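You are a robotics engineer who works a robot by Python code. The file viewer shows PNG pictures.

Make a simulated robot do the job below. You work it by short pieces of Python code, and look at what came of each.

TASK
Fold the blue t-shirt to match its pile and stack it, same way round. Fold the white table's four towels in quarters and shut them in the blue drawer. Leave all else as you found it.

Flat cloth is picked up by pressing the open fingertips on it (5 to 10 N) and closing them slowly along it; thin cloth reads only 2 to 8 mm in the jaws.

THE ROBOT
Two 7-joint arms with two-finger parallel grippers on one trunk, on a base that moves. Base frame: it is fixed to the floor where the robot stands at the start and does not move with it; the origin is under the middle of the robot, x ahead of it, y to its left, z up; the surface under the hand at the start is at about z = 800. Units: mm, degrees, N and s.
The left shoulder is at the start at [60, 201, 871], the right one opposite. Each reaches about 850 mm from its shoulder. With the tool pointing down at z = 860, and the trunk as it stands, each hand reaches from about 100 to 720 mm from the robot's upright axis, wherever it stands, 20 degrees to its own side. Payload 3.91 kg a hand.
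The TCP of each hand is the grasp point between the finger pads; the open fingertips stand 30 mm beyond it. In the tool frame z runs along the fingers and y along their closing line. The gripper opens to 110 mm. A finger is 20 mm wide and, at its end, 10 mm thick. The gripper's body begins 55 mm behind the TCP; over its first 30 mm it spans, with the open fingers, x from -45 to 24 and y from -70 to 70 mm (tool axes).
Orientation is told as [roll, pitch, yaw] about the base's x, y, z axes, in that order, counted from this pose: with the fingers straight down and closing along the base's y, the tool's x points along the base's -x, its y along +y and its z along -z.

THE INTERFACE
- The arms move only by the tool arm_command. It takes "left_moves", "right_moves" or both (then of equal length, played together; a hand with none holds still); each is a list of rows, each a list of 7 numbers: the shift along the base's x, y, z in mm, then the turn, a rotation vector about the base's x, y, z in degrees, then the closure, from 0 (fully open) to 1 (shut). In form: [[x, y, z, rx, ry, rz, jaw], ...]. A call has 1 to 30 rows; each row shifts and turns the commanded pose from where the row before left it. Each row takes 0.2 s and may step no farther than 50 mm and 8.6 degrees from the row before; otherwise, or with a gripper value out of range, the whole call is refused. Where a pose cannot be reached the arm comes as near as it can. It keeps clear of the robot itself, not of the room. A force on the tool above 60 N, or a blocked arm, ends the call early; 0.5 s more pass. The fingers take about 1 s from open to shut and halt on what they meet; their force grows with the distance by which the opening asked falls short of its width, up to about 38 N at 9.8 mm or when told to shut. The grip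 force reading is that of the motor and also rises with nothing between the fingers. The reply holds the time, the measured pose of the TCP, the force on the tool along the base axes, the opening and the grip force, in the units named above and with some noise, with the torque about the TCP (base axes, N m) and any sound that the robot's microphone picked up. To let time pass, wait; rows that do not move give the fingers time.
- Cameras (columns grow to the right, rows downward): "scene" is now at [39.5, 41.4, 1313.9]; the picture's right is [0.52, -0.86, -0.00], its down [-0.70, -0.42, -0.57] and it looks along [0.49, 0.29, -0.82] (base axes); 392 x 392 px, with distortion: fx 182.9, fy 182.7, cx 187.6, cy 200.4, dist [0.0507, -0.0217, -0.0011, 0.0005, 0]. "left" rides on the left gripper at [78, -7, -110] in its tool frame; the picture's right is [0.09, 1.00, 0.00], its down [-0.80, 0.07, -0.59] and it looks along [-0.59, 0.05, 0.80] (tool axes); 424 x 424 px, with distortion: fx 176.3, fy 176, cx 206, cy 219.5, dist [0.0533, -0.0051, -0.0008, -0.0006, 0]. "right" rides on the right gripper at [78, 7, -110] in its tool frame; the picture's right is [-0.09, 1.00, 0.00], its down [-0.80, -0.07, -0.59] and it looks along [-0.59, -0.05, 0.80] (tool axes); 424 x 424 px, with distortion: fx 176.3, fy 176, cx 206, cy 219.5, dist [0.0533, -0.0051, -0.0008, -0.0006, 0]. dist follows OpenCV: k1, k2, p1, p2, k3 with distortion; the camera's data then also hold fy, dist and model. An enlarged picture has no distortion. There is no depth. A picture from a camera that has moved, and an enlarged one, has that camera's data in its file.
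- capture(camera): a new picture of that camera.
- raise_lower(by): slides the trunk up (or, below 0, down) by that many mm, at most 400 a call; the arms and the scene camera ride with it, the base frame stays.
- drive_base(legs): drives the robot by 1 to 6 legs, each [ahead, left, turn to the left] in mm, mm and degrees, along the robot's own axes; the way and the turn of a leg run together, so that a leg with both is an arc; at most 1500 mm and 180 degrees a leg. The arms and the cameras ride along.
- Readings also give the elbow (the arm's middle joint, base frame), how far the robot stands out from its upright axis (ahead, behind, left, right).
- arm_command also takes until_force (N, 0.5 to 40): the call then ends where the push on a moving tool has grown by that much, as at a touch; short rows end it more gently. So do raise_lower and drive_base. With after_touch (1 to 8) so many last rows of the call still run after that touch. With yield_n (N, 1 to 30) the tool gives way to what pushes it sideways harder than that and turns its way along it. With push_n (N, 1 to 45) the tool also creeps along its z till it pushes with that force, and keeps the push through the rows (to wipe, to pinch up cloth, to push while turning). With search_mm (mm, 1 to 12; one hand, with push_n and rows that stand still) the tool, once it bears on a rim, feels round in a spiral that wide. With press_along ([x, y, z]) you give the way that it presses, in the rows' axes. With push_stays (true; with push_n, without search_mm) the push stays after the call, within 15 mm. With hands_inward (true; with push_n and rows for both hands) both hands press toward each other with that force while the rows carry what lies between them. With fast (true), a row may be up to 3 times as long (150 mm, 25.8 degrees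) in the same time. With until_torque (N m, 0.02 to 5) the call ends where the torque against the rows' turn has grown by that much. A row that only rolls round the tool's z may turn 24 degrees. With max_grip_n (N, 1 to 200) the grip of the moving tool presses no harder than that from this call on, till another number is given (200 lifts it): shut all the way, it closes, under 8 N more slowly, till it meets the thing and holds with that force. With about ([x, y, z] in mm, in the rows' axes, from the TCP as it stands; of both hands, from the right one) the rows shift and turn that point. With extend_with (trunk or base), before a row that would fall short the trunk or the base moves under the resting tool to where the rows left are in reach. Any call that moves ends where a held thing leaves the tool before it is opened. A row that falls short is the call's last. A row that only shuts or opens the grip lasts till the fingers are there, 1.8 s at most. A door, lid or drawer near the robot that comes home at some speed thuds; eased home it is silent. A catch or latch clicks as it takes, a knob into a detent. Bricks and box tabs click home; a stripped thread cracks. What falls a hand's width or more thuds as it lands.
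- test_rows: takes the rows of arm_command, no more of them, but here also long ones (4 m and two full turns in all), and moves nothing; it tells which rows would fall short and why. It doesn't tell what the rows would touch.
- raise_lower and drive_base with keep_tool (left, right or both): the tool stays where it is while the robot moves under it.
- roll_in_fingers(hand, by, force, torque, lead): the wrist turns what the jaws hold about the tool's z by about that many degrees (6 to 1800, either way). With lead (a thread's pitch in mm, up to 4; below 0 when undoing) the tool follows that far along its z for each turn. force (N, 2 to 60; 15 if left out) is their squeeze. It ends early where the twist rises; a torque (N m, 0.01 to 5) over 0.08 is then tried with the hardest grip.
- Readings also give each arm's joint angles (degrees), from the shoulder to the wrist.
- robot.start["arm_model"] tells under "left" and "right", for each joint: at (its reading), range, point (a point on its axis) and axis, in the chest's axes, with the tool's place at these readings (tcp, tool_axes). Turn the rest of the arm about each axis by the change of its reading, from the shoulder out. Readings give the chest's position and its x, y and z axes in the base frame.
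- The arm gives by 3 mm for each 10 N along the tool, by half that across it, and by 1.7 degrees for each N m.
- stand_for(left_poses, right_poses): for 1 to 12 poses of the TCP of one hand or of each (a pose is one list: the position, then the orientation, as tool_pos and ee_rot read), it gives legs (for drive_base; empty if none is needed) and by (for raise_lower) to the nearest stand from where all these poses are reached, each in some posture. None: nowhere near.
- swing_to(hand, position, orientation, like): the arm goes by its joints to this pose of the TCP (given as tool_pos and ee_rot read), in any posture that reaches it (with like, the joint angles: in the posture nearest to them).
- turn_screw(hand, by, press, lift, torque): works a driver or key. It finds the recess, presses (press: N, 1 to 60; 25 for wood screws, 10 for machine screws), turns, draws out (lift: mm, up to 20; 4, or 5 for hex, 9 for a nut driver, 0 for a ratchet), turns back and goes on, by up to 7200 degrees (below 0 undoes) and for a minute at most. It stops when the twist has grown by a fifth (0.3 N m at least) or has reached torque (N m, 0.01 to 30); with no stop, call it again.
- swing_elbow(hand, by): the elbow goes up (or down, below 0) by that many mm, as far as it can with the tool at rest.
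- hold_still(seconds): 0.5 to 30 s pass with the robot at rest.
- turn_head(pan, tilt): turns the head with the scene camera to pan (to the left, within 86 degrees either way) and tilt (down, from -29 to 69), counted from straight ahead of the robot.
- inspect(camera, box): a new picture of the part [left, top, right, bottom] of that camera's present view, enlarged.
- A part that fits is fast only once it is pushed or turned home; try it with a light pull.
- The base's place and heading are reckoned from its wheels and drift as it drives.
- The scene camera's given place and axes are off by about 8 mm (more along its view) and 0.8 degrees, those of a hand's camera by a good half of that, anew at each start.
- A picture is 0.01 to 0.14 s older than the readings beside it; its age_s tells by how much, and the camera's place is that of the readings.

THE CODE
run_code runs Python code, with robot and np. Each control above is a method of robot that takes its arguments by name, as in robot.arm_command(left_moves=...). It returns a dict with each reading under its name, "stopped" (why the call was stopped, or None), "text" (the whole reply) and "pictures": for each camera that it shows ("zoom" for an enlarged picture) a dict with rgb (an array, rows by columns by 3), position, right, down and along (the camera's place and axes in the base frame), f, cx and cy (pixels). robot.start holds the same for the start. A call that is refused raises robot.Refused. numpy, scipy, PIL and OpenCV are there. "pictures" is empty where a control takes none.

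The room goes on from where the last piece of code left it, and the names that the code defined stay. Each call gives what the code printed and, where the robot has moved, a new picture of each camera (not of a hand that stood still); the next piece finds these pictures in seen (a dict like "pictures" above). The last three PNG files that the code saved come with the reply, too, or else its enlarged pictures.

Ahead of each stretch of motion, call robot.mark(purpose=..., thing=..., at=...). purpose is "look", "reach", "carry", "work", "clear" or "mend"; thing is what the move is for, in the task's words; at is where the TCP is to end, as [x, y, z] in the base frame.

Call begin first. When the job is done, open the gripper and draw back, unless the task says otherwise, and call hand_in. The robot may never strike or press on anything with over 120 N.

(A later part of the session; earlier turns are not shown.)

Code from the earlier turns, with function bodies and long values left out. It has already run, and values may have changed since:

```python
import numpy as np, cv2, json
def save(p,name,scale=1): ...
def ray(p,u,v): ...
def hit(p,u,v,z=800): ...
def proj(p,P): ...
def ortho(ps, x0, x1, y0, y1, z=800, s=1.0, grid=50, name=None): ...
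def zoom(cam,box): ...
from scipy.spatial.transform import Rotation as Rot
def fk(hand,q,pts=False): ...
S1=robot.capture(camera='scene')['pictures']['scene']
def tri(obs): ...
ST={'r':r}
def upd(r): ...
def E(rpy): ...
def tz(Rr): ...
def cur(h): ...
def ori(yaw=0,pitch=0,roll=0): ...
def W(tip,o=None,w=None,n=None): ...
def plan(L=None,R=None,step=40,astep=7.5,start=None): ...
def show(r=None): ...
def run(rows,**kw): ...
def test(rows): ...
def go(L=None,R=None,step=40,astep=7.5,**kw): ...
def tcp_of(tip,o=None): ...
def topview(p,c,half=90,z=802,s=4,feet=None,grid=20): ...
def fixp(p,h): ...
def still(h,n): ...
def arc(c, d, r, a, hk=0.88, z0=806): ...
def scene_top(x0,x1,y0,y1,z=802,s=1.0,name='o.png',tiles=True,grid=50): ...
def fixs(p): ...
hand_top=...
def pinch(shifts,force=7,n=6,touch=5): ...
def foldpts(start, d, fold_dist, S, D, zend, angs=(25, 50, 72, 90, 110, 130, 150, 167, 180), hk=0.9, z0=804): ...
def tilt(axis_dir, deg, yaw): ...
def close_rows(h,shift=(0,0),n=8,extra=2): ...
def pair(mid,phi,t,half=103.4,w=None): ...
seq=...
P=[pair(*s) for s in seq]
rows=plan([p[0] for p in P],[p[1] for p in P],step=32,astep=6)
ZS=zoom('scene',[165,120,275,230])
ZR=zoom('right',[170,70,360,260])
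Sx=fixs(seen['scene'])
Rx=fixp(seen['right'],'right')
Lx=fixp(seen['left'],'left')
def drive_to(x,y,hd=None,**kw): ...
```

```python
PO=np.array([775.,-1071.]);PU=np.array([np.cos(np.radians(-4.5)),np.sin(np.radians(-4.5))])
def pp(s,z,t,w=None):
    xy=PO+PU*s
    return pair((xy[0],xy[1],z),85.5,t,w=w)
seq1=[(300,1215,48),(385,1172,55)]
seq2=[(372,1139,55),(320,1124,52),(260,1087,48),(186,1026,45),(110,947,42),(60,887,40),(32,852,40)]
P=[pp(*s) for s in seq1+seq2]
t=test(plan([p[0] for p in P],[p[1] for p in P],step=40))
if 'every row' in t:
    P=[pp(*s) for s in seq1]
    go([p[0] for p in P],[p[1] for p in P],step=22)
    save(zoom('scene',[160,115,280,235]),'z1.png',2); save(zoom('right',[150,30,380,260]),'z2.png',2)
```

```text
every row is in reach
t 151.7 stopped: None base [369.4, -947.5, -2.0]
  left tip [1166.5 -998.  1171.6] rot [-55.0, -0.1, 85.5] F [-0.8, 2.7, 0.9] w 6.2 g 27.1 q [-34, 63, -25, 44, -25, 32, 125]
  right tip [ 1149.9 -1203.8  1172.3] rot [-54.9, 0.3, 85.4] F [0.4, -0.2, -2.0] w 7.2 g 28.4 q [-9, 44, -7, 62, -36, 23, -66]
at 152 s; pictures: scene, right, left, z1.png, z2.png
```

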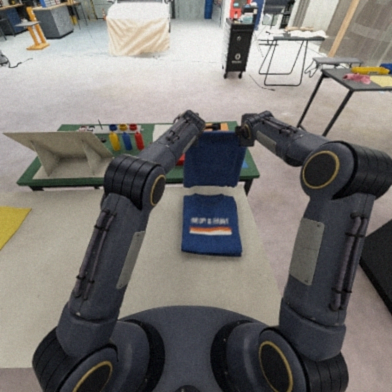

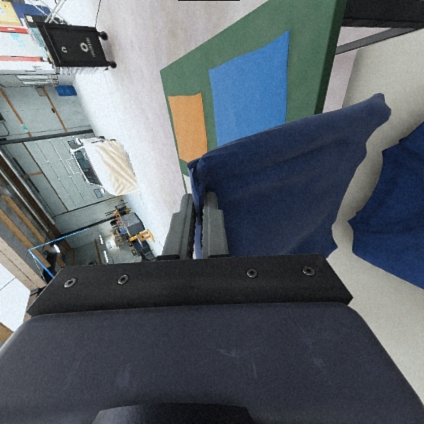

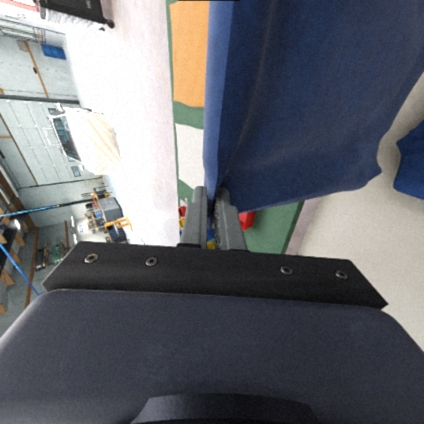

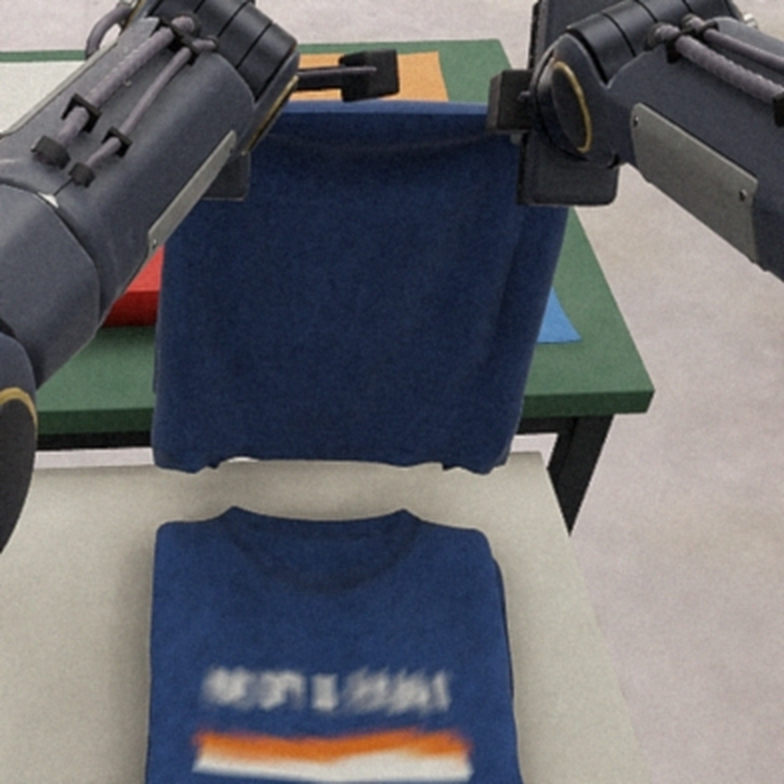

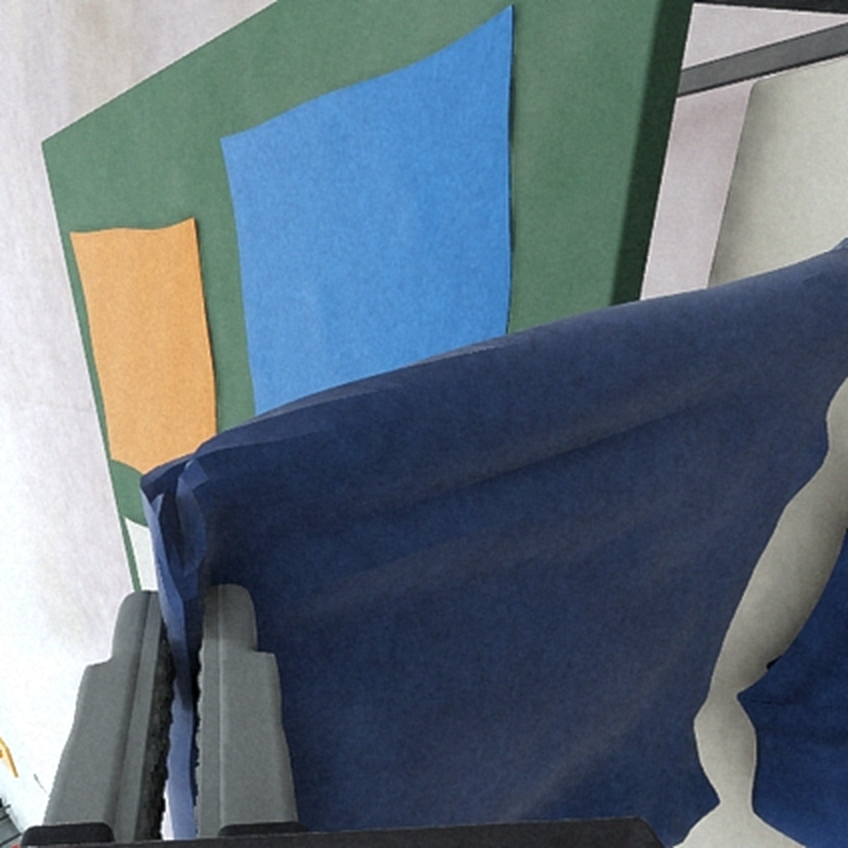

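```python
Sx=fixs(seen['scene']);Rx=fixp(seen['right'],'right')
print(tri([(Sx,235,187.2),(Rx,385,97)]))
P=[pp(*s) for s in [(380,1134,55),(320,1121,52),(260,1085,48),(200,1037,45)]]
go([p[0] for p in P],[p[1] for p in P],step=22)
save(zoom('scene',[150,130,290,270]),'z1.png',2)
```

```text
(array([ 1139.7, -1245.9,   854.4]), [array([-0.2, -0.1]), array([ 1.3, -1.1])])
t 156.5 stopped: None base [369.5, -947.5, -2.0]
  left tip [ 982.  -983.7 1037.5] rot [-45.0, 0.1, 85.4] F [-0.3, 2.1, 1.0] w 6.2 g 26.3 q [-58, 56, -43, 95, -27, 8, 145]
  right tip [  966.4 -1189.9  1037.7] rot [-45.4, -0.4, 85.5] F [-0.2, 0.0, -1.3] w 7.2 g 29.0 q [-34, 37, -43, 109, -40, -5, -47]
at 157 s; pictures: scene, right, left, z1.png
```

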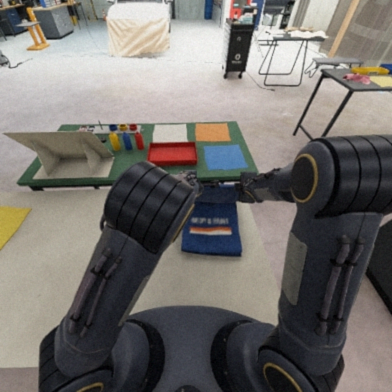

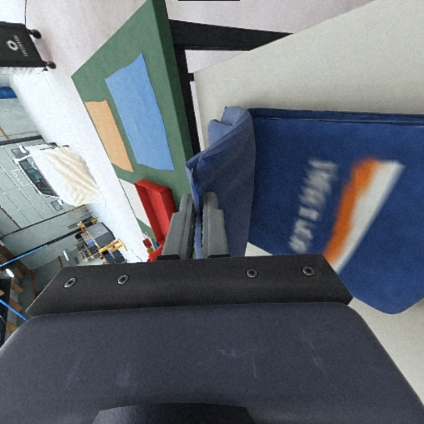

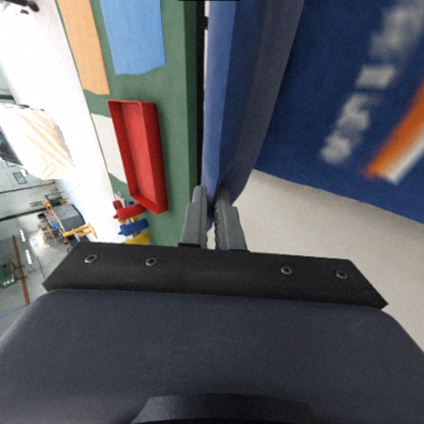

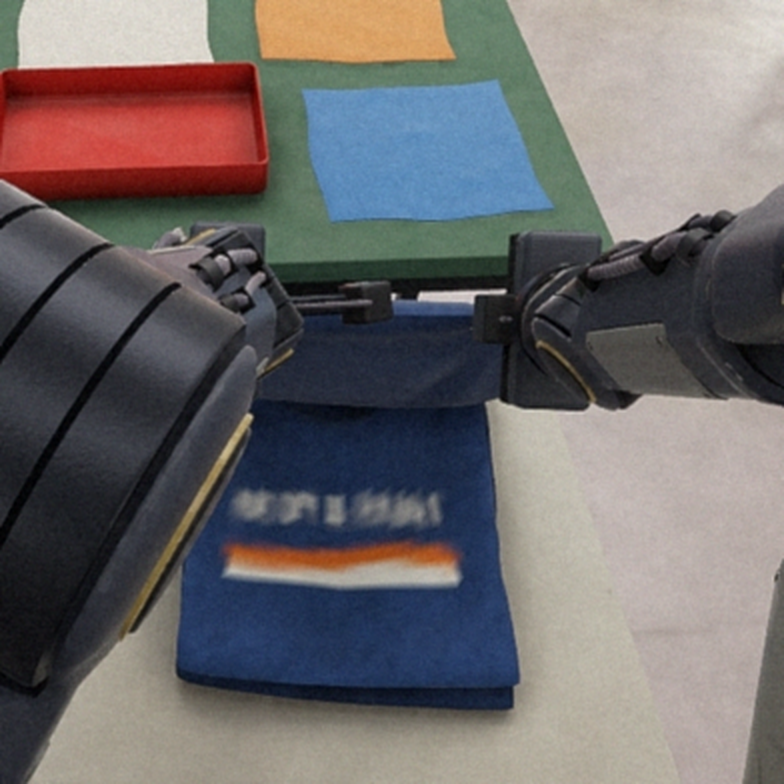

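```python
P=[pp(*s) for s in [(150,1005,44),(100,948,42),(56,890,40),(33,856,40)]]
rows=plan([p[0] for p in P],[p[1] for p in P],step=22)
if 'every row' in test(rows):
    run(rows);show()
    _=scene_top(700,1200,-1300,-850,z=840,s=1.8)
    save(zoom('scene',[150,150,290,290]),'z1.png',2)
```

```text
left hand would fall short: row 13 (row 13: the arm would meet the other arm; short by 12.0 mm and 0.0 degrees; another posture of the arm reaches the last pose; with extend_with the robot looks for a place from which the rows are in reach)
at 157 s; pictures: scene
```

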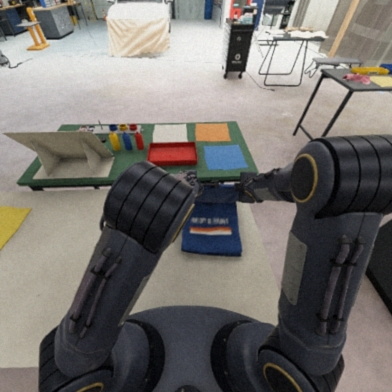

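```python
r=upd(robot.drive_base(legs=[[-120,0,0]],keep_tool='both'));show()
rows=plan([p[0] for p in P],[p[1] for p in P],step=22)
if 'every row' in test(rows):
    run(rows);show()
    _=scene_top(700,1200,-1300,-850,z=840,s=1.8)
    save(zoom('scene',[150,140,290,280]),'z1.png',2)
```

```text
t 160.2 stopped: None base [246.6, -944.3, -2.2]
  left tip [ 980.7 -983.5 1037.1] rot [-44.9, 0.1, 85.4] F [-0.7, 2.2, 1.1] w 6.2 g 27.5 q [-36, 63, -26, 66, -28, 22, 133]
  right tip [  965.2 -1189.9  1037.5] rot [-45.3, -0.4, 85.5] F [-0.3, -0.1, -1.5] w 7.2 g 28.5 q [-11, 46, -15, 80, -41, 12, -54]
every row is in reach
t 165.0 stopped: None base [246.8, -944.3, -2.2]
  left tip [ 816.  -970.7  856.4] rot [-40.1, 0.0, 85.4] F [0.9, 2.0, 1.7] w 6.2 g 26.9 q [-44, 71, -26, 100, 44, -17, 75]
  right tip [  800.2 -1176.9   856.7] rot [-40.4, 0.2, 85.4] F [2.0, -0.4, 0.8] w 7.5 g 28.7 q [-32, 68, -48, 113, -23, -32, -48]
at 165 s; pictures: scene, right, left, o.png, z1.png
```

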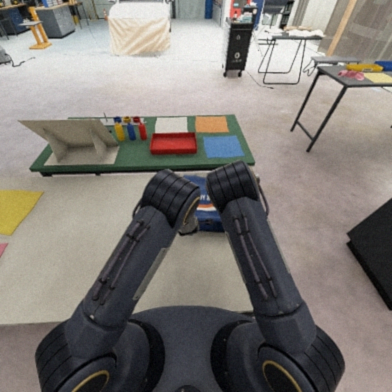

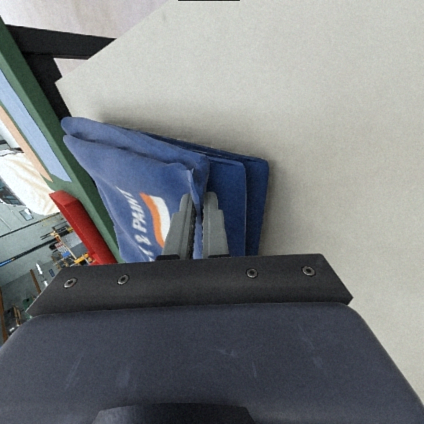

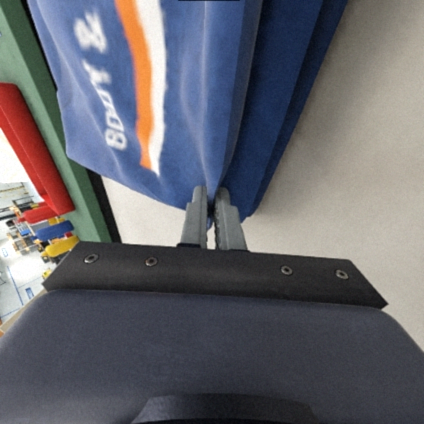

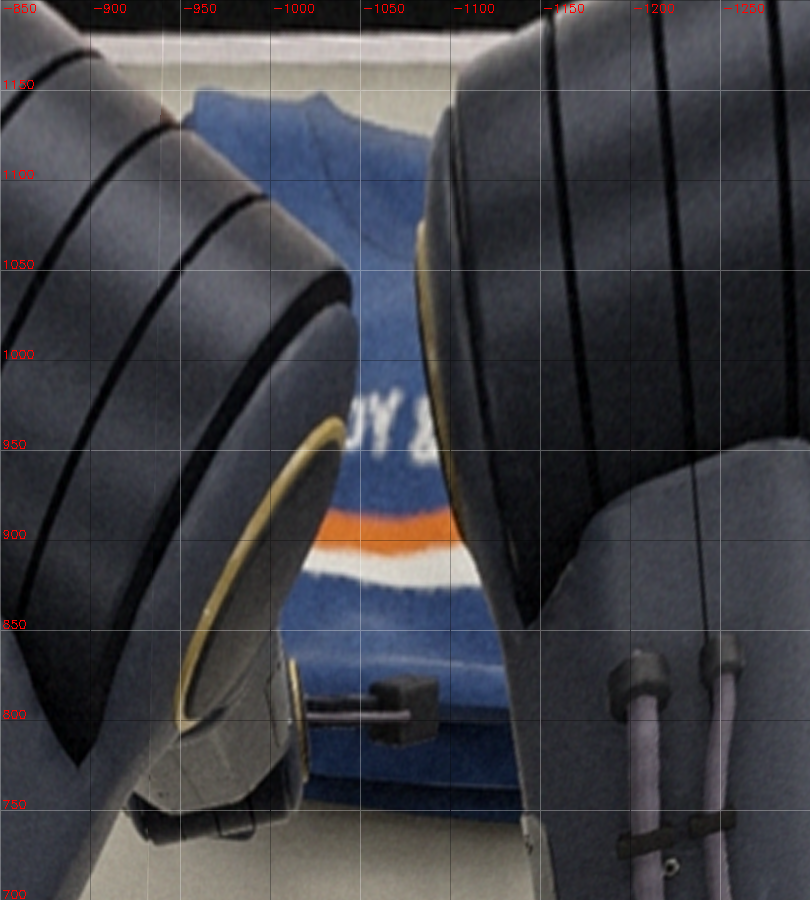

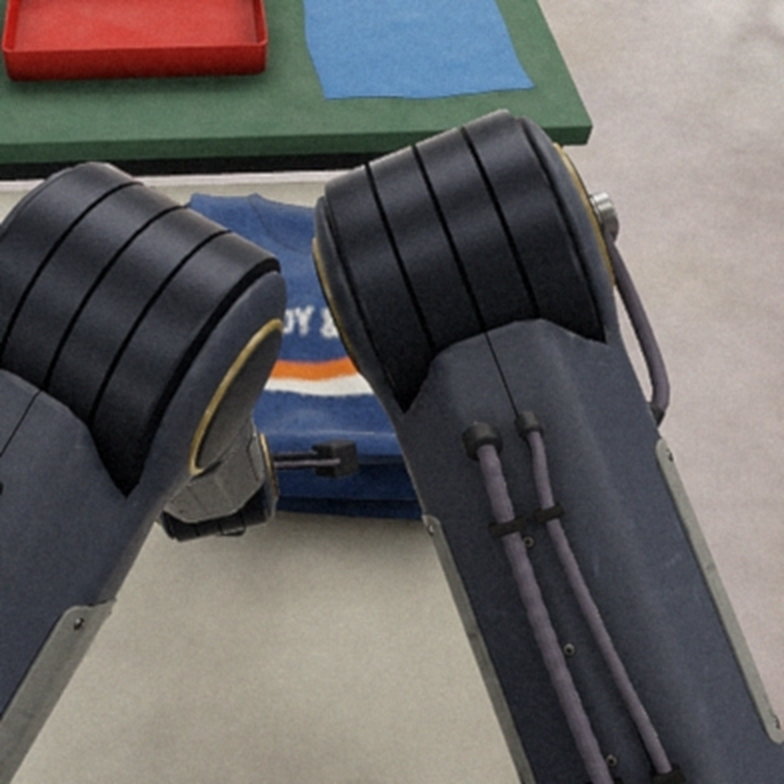

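```python
P=[pp(17,856,40)]
run(plan([p[0] for p in P],[p[1] for p in P],step=6))
robot.mark(purpose='clear',thing='folded blue t-shirt',at=[690,-760,1010])
P=[pp(17,856,40,w=18),pp(17,856,40,w=28),pp(-22,856,36),pp(-45,900,22)]
Ls=[p[0] for p in P]+[W([690,-720,980],ori(30),40)]
Rs=[p[1] for p in P]+[W([660,-1270,980],ori(30),40)]
rows=plan(Ls,Rs,step=35)
if 'every row' in test(rows):
    run(rows);show()
    _=scene_top(700,1200,-1300,-850,z=845,s=1.8)
    save(zoom('scene',[165,160,270,265]),'z1.png',2)
```

```text
every row is in reach
t 175.2 stopped: None base [246.8, -944.3, -2.2]
  left tip [ 689.  -720.8  979.9] rot [0.3, 0.1, 30.1] F [0.3, 0.1, 0.0] w 40.2 g 0.0 q [-40, 39, -57, 109, 17, 45, 12]
  right tip [  658.6 -1269.9   979.5] rot [0.4, -0.3, 30.1] F [0.4, 0.0, 0.1] w 40.5 g 0.0 q [-3, 24, -18, 108, -16, 45, -35]
at 175 s; pictures: scene, right, left, o.png, z1.png
```

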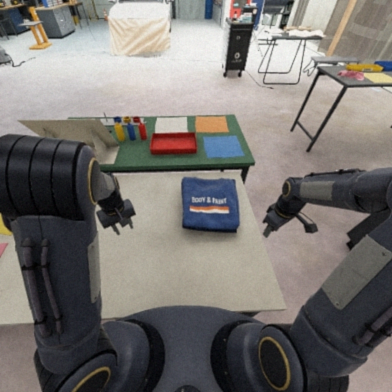

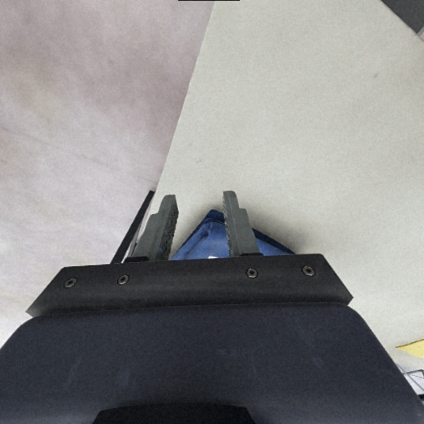

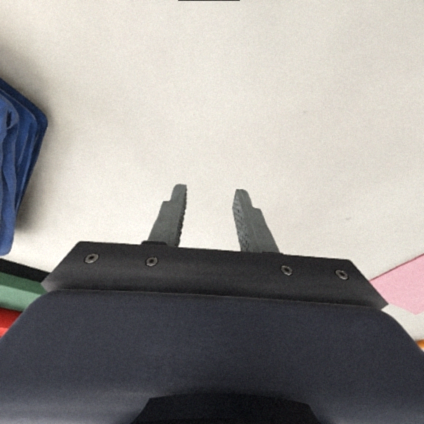

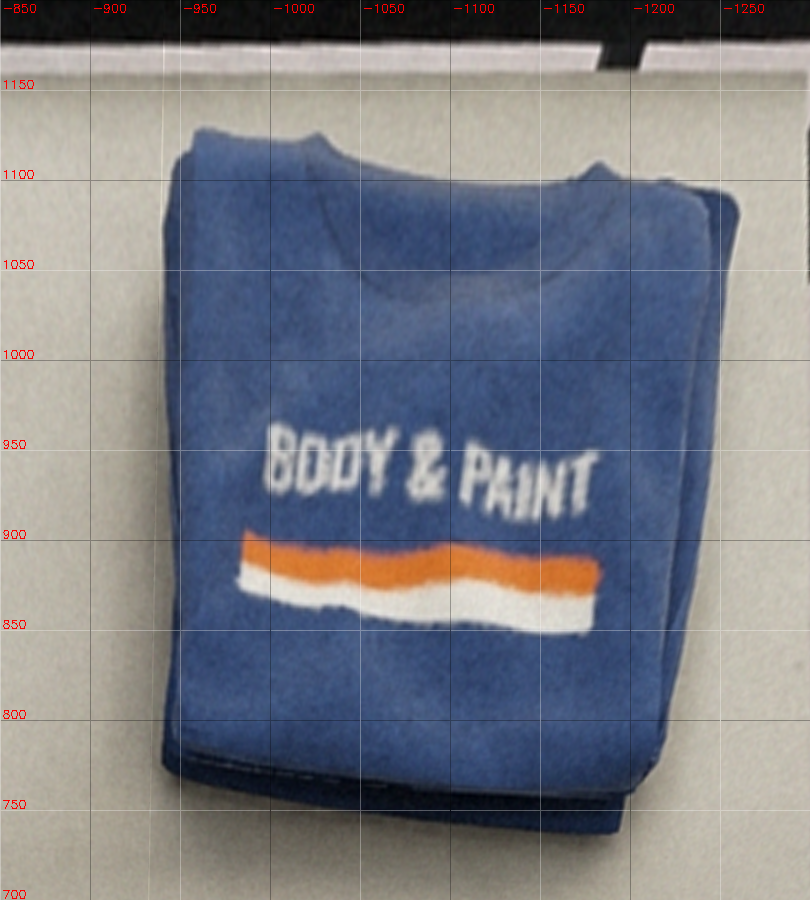

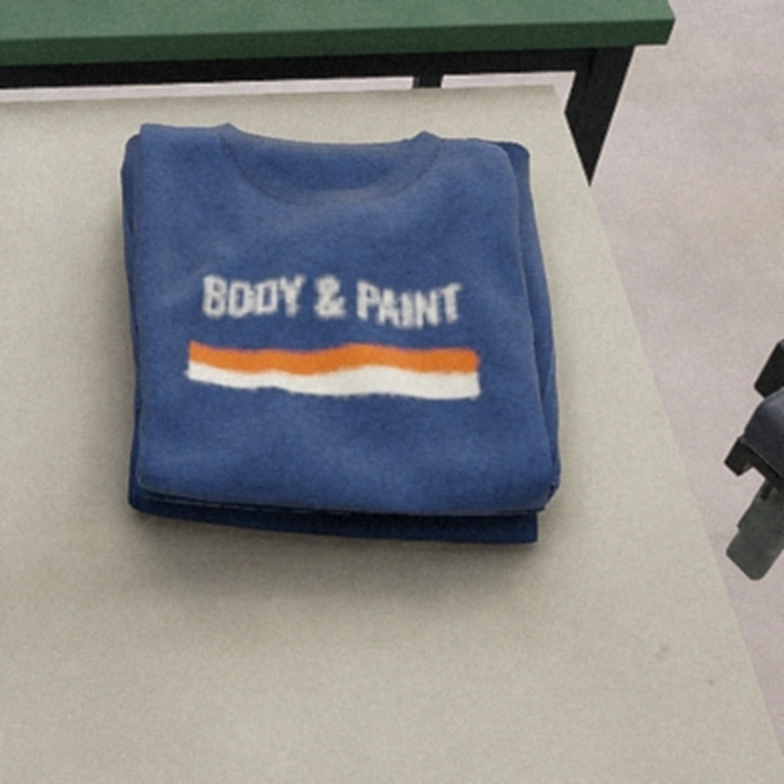

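```python
Zq=zoom('scene',[177,172,243,238]);save(Zq,'z1.png',2.5)
Zl=zoom('left',[0,70,190,260]);save(Zl,'z2.png',2)
for nm,uv in dict(hemL=(181.3,182),hemR=(235.7,180.5),chestL=(184,176.8),chestR=(232.5,179.5),nearL=(183.3,225),nearR=(239,227)).items():
    print(nm,[hit(fixs(seen['scene']),*uv,z=z)[:2].round() for z in (830,845,860)])
```

```text
hemL [array([1098., -943.]), array([1082., -944.]), array([1067., -944.])]
hemR [array([ 1096., -1268.]), array([ 1080., -1262.]), array([ 1065., -1256.])]
chestL [array([1142., -961.]), array([1126., -961.]), array([1110., -960.])]
chestR [array([ 1105., -1251.]), array([ 1090., -1245.]), array([ 1074., -1239.])]
nearL [array([ 797., -947.]), array([ 788., -947.]), array([ 778., -947.])]
nearR [array([  775., -1216.]), array([  766., -1211.]), array([  757., -1205.])]
at 175 s; pictures: z1.png, z2.png
```

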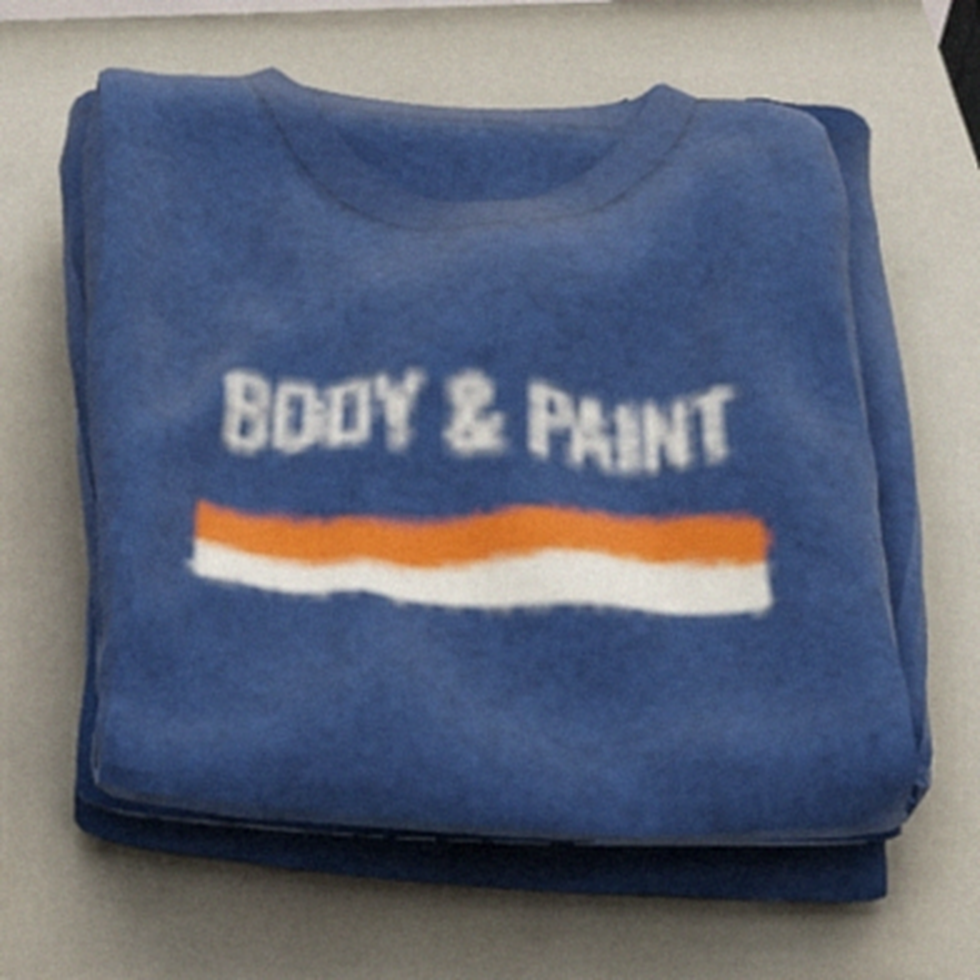

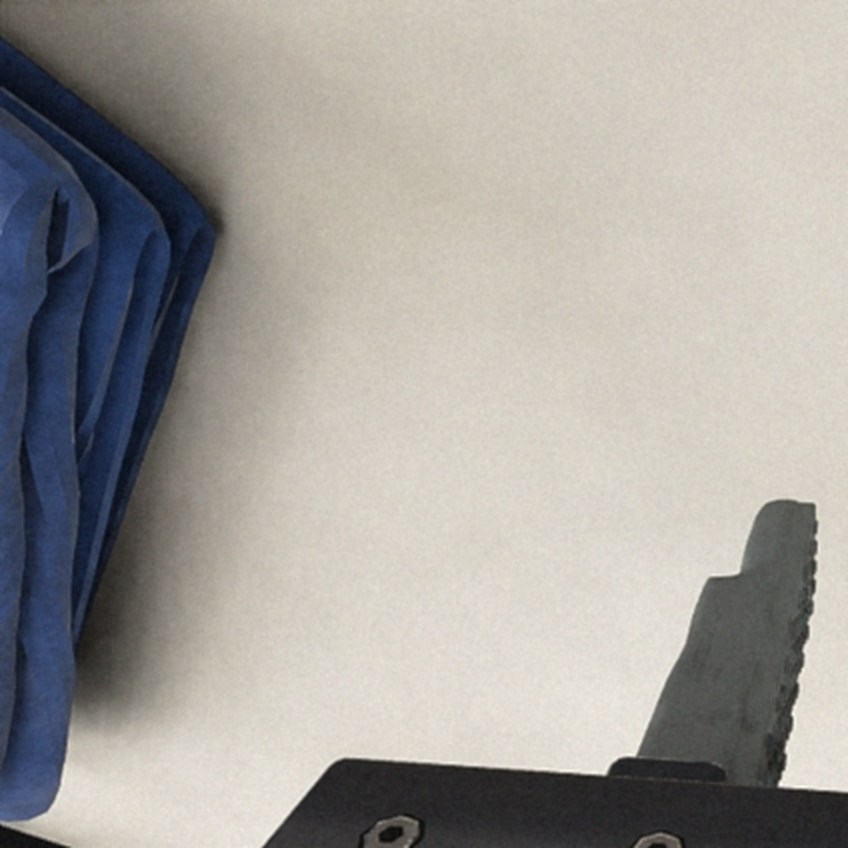

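```python
robot.mark(purpose='work',thing='folded blue t-shirt: square its sides with the pile',at=[1035,-953,862])
r=upd(robot.drive_base(legs=[[150,4,0]]));show()
oq=ori(85.5)
Ls=[W([1000,-880,900],oq,80),W([1037,-912,832],oq,80)]
Rs=[W([985,-1295,900],oq,80),W([1028,-1286,832],oq,80)]
if 'every row' in test(plan(Ls+[W([1034,-955,832])],Rs+[W([1032,-1238,832])])):
    go(Ls,Rs,step=35)
    _=scene_top(700,1200,-1350,-850,z=840,s=1.8)
    hand_top((1035,-960),(1030,-1240),half=110,z=838,s=2.8)
```

```text
t 177.0 stopped: None base [398.4, -948.5, -2.2]
  left tip [ 837.2 -723.6  979.6] rot [0.2, 0.0, 30.0] F [0.3, 0.1, -0.5] w 40.2 g 0.0 q [-40, 39, -57, 109, 17, 45, 12]
  right tip [  805.4 -1272.5   979.2] rot [0.4, -0.3, 30.0] F [0.4, 0.2, 0.2] w 40.5 g 0.1 q [-3, 24, -18, 108, -16, 45, -35]
every row is in reach
t 179.6 stopped: None base [398.5, -948.5, -2.2]
  left tip [1036.5 -912.5  831.8] rot [-0.1, -0.3, 85.6] F [0.1, 0.3, 0.0] w 79.5 g 0.1 q [-29, 88, -55, 47, 41, 63, 86]
  right tip [ 1027.6 -1286.3   831.1] rot [0.2, -0.1, 85.6] F [0.4, 0.2, 0.4] w 80.2 g 0.0 q [12, 71, -1, 47, -22, 60, -90]
at 180 s; pictures: scene, right, left, o.png, o1.png
```

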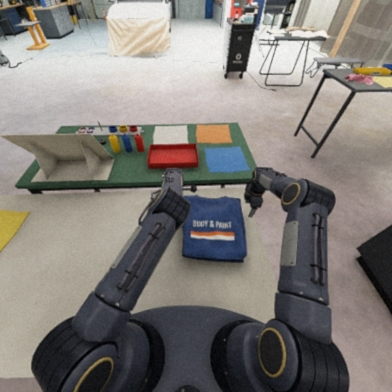

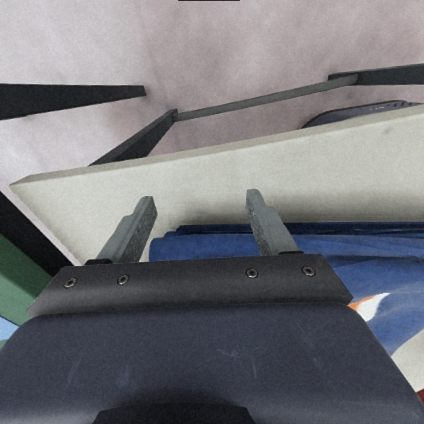

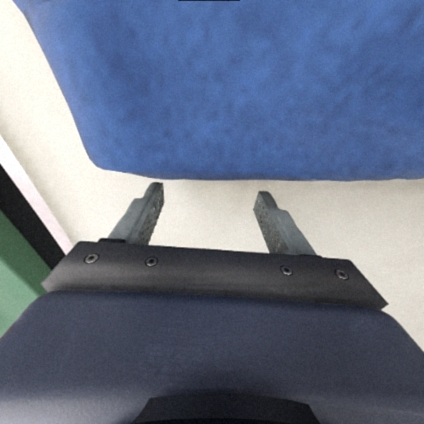

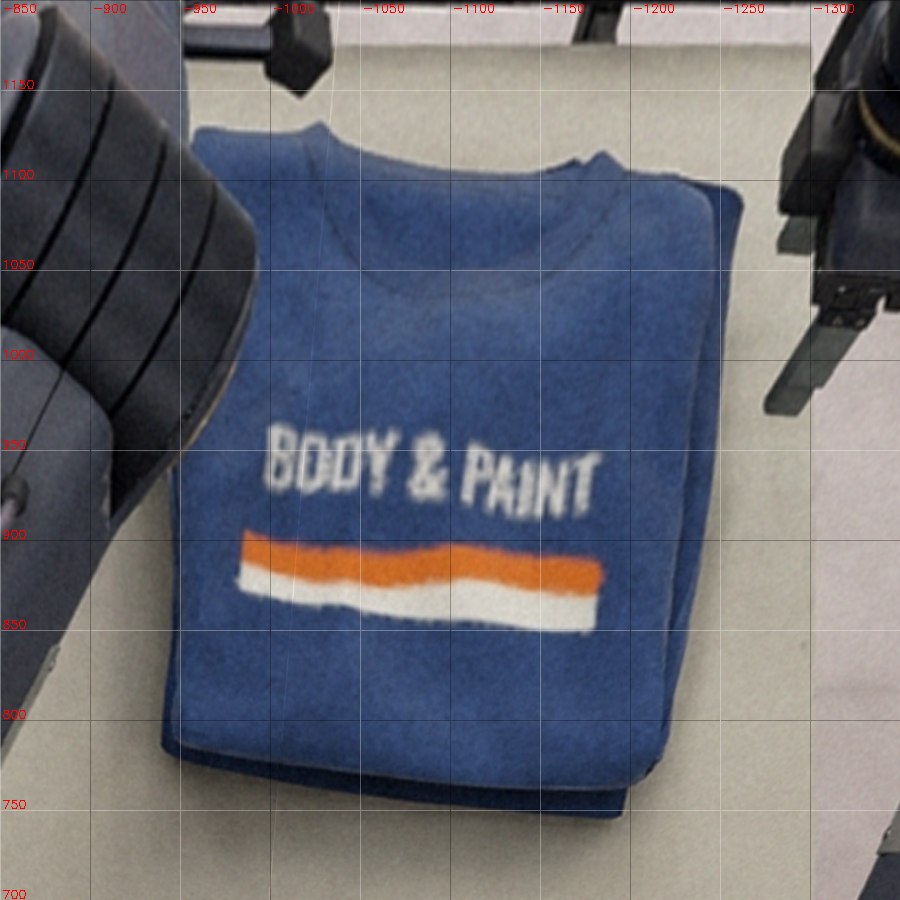

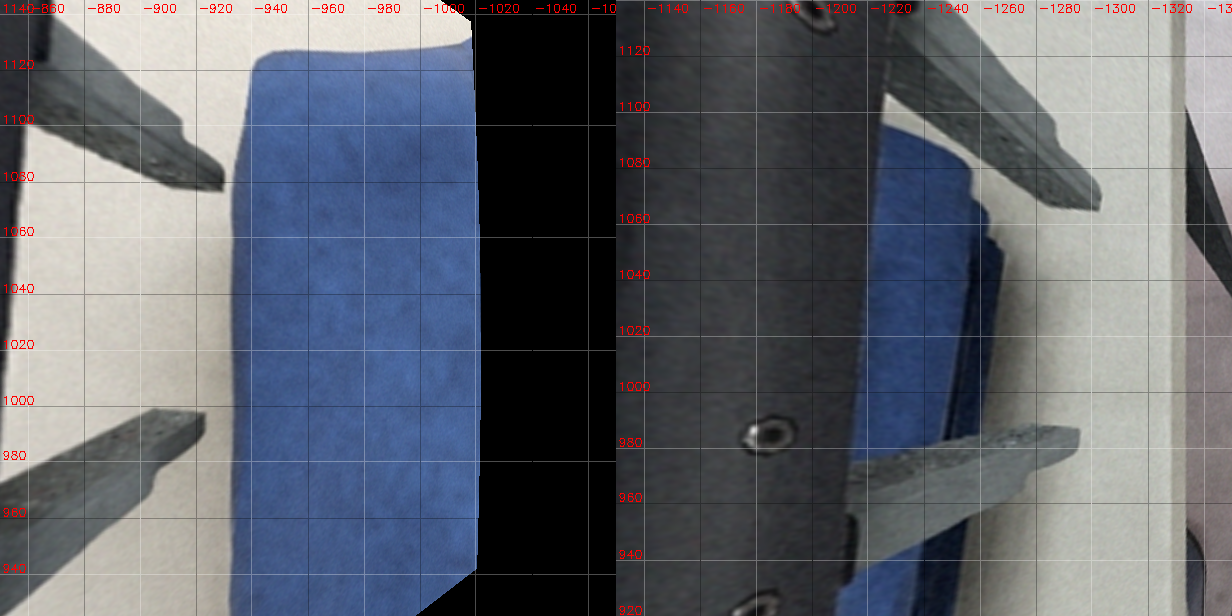

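```python
go([W([1037,-925,837],n=1),W([1034,-955,837],n=5),W(None,n=1)],[W([1029,-1272,837],n=1),W([1033,-1238,837],n=5),W(None,n=1)])
robot.mark(purpose='clear',thing='folded blue t-shirt',at=[850,-720,1030])
go([W([1036,-925,842],n=2),W([990,-860,930]),W([850,-700,1000],ori(30),60)],[W([1031,-1268,842],n=2),W([980,-1290,930]),W([830,-1280,1000],ori(30),60)])
_=scene_top(700,1200,-1350,-850,z=845,s=1.8)
```

```text
t 181.2 stopped: None base [398.4, -948.4, -2.2]
  left tip [1034.8 -946.1  838. ] rot [-0.4, -1.3, 86.6] F [1.1, 14.9, 4.0] w 79.8 g 0.1 q [-31, 90, -55, 43, 40, 66, 92]
  right tip [ 1032.6 -1245.8   839.2] rot [-0.1, 0.9, 84.8] F [-1.2, -13.1, 2.9] w 80.2 g 0.0 q [8, 71, -2, 48, -22, 60, -84]
t 184.8 stopped: None base [398.4, -948.5, -2.2]
  left tip [ 848.1 -707.1  999.7] rot [0.3, 1.6, 28.8] F [0.1, -0.2, 0.1] w 59.5 g 0.0 q [-38, 38, -57, 104, 15, 51, 10]
  right tip [  830.3 -1272.1   999.3] rot [0.2, -0.7, 30.6] F [0.7, 0.5, 0.2] w 59.2 g 0.0 q [-2, 25, -15, 102, -17, 50, -35]
at 185 s; pictures: scene, right, left, o.png
```

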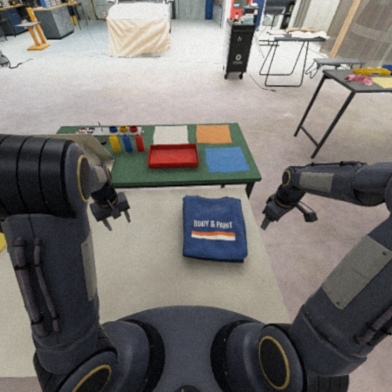

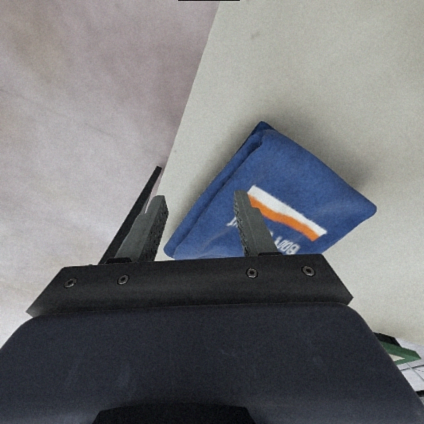

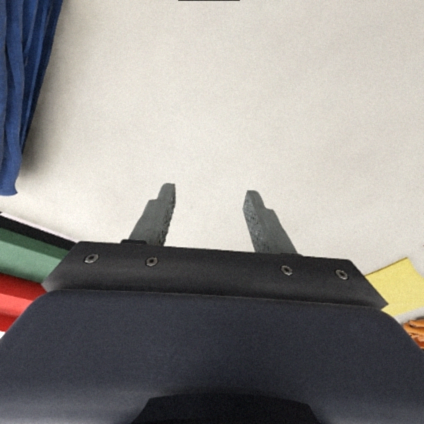

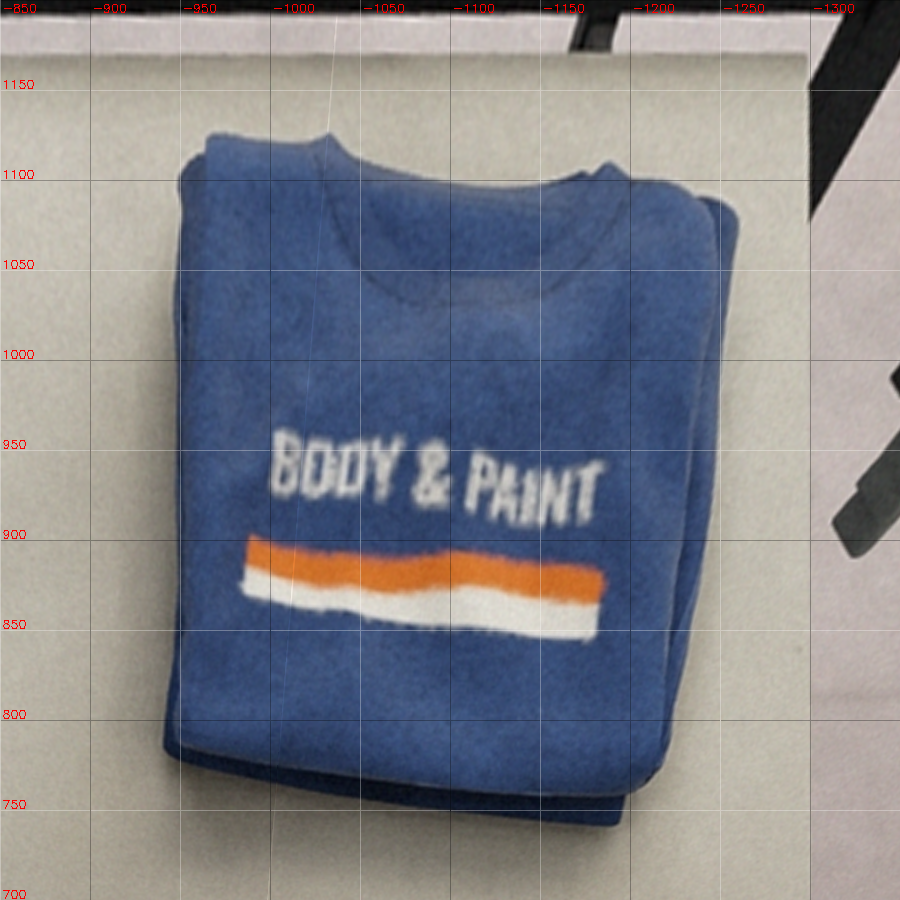

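```python
robot.mark(purpose='reach',thing='pink towel',at=[597,110,832])
def legs_to(pts):
    bx,by,bh=ST['r']['robot x, y, heading'];out=[]
    for x,y,hd in pts:
        h=np.radians(bh);dx,dy=x-bx,y-by
        out.append([float(dx*np.cos(h)+dy*np.sin(h)),float(-dx*np.sin(h)+dy*np.cos(h)),float(0 if hd is None else hd-bh)])
        bx,by=x,y;bh=bh if hd is None else hd
    return out
lg=legs_to([(190,-700,0),(150,10,None)]);print(lg)
r=upd(robot.drive_base(legs=lg));show()
_=scene_top(380,1200,-300,600,s=1.2)
```

```text
[[-217.78576233822213, 240.3168153142002, 2.2], [-40.0, 710.0, 0.0]]
t 190.7 stopped: None base [140.8, 40.5, -0.0]
  left tip [585.3 299.3 999.2] rot [0.3, 1.2, 31.0] F [0.2, -0.1, -0.2] w 59.5 g 0.1 q [-38, 38, -57, 104, 15, 51, 10]
  right tip [ 589.6 -265.6  998.8] rot [0.2, -0.7, 32.9] F [0.4, 0.3, 0.5] w 59.2 g 0.0 q [-2, 25, -15, 102, -16, 50, -35]
at 191 s; pictures: scene, right, left, o.png
```

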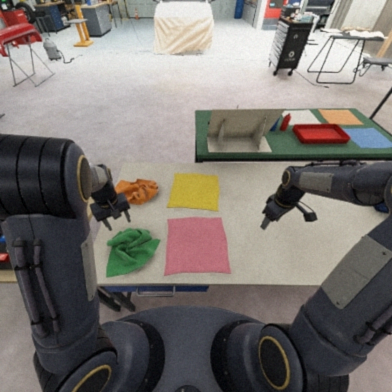

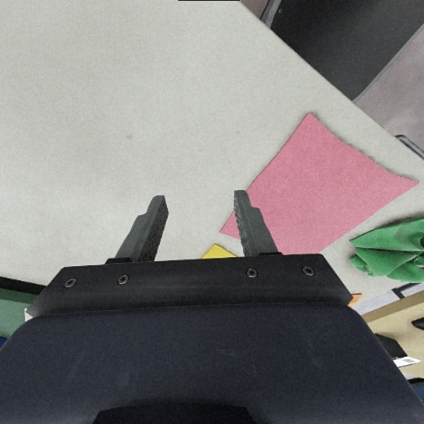

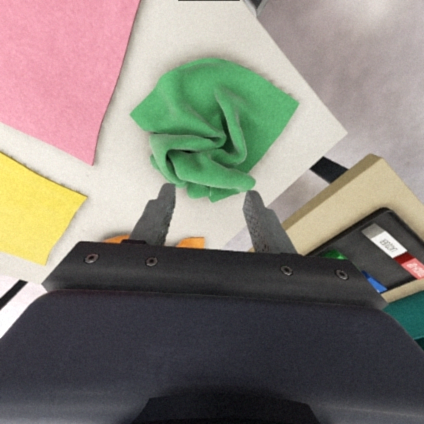

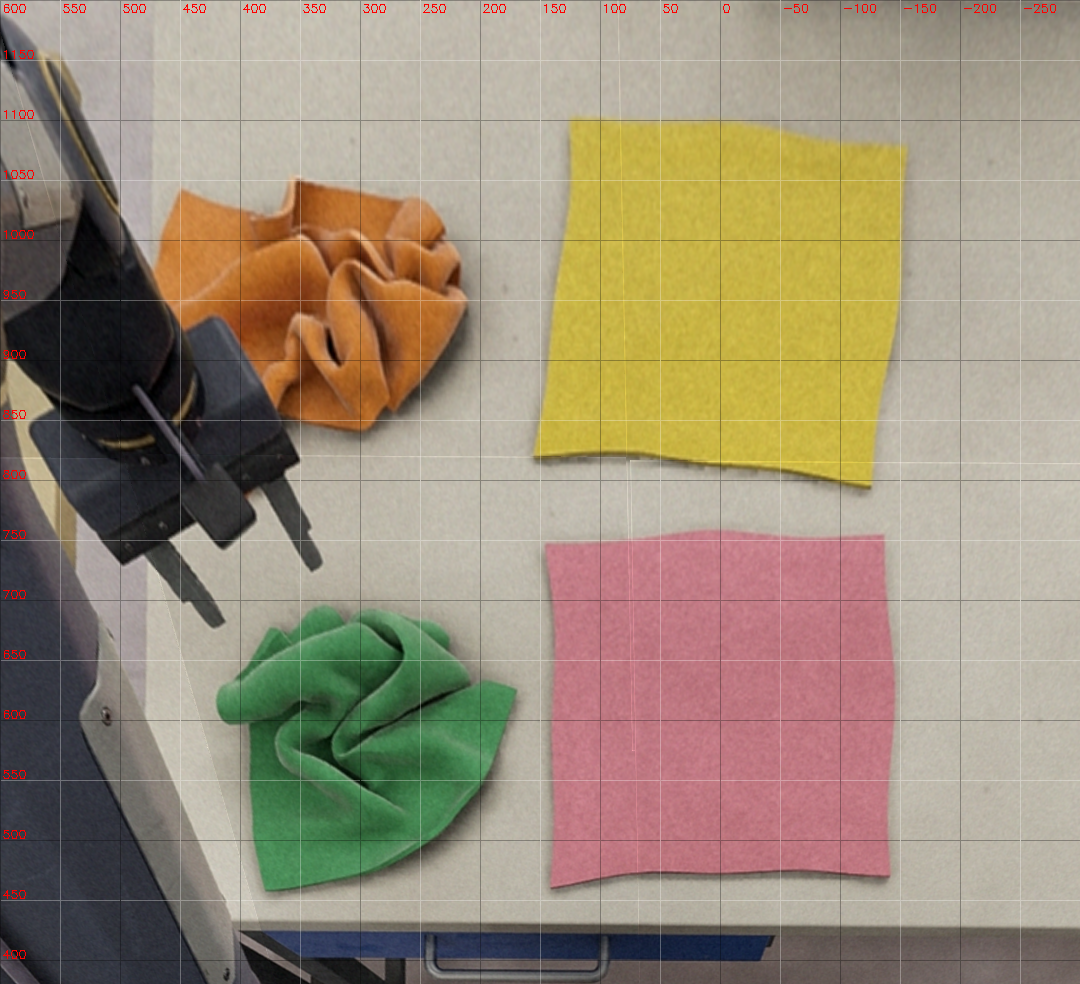

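```python
HUE={'pink':(160,180,0,4),'yellow':(20,35),'green':(45,85),'orange':(5,19)}
def mask_of(im,col):
    hsv=cv2.cvtColor(cv2.GaussianBlur(im,(3,3),0),cv2.COLOR_RGB2HSV);h=HUE[col]
    m=(hsv[...,0]>=h[0])&(hsv[...,0]<=h[1])
    if len(h)==4:m|=(hsv[...,0]>=h[2])&(hsv[...,0]<=h[3])
    m&=hsv[...,1]>(55 if col=='pink' else 100); m&=hsv[...,2]>40
    m=cv2.morphologyEx(m.astype(np.uint8),cv2.MORPH_OPEN,np.ones((3,3),np.uint8))
    return cv2.morphologyEx(m,cv2.MORPH_CLOSE,np.ones((5,5),np.uint8))
def outline(ps,col,x0,x1,y0,y1,z=804,s=1.5,pr=True):
    im=ortho(ps,x0,x1,y0,y1,z=z,s=s,grid=0);m=mask_of(im,col)
    cs,_=cv2.findContours(m,cv2.RETR_EXTERNAL,cv2.CHAIN_APPROX_NONE)
    c=max(cs,key=cv2.contourArea)[:,0,:].astype(float)
    P=np.stack([x1-(c[:,1]+.5)/s,y1-(c[:,0]+.5)/s],1)
    M=cv2.moments(P.astype(np.float32));cen=np.array([M['m10'],M['m01']])/M['m00']
    rect=cv2.minAreaRect(P.astype(np.float32));bx=cv2.boxPoints(rect)
    cor=[]
    for b in bx:
        d=(b-rect[0]);d=d/np.linalg.norm(d);cor.append(P[np.argmax(P@d)])
    cor=np.array(cor)
    if pr:print(col,'centre',cen.round(1),'area',round(M['m00']),'rect',np.round(rect[1]),round(rect[2],1),'corners',cor.round().tolist())
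    return P,cen,cor
top=ST['top']
Pp,cp,kp=outline(top,'pink',400,800,-200,200);Py,cy,ky=outline(top,'yellow',770,1150,-200,200)
outline([fixp(seen['right'],'right')],'pink',400,800,-200,200);
outline([fixp(seen['left'],'left')],'pink',400,800,-200,200);
Zg=zoom('left',[120,45,310,235]);save(Zg,'z1.png',2);G0=fixp(Zg,'left')
save(zoom('scene',[105,160,170,225]),'z2.png',2)
```

```text
pink centre [ 6.104e+02 -6.000e-01] area 78893 rect [296. 289.] 0.8 corners [[460.0, 140.0], [469.0, -141.0], [752.0, -135.0], [745.0, 144.0]]
yellow centre [949.4  -3.9] area 78683 rect [288. 297.] 83.7 corners [[792.0, -124.0], [1074.0, -154.0], [1098.0, 122.0], [817.0, 154.0]]
pink centre [588.1   9.9] area 62401 rect [281. 286.] 0.2 corners [[464.0, 142.0], [472.0, -138.0], [630.0, -142.0], [698.0, 142.0]]
pink centre [648.1  82.5] area 24885 rect [245. 133.] 1.8 corners [[505.0, 140.0], [506.0, 138.0], [754.0, 18.0], [742.0, 146.0]]
at 191 s; pictures: z1.png, z2.png
```

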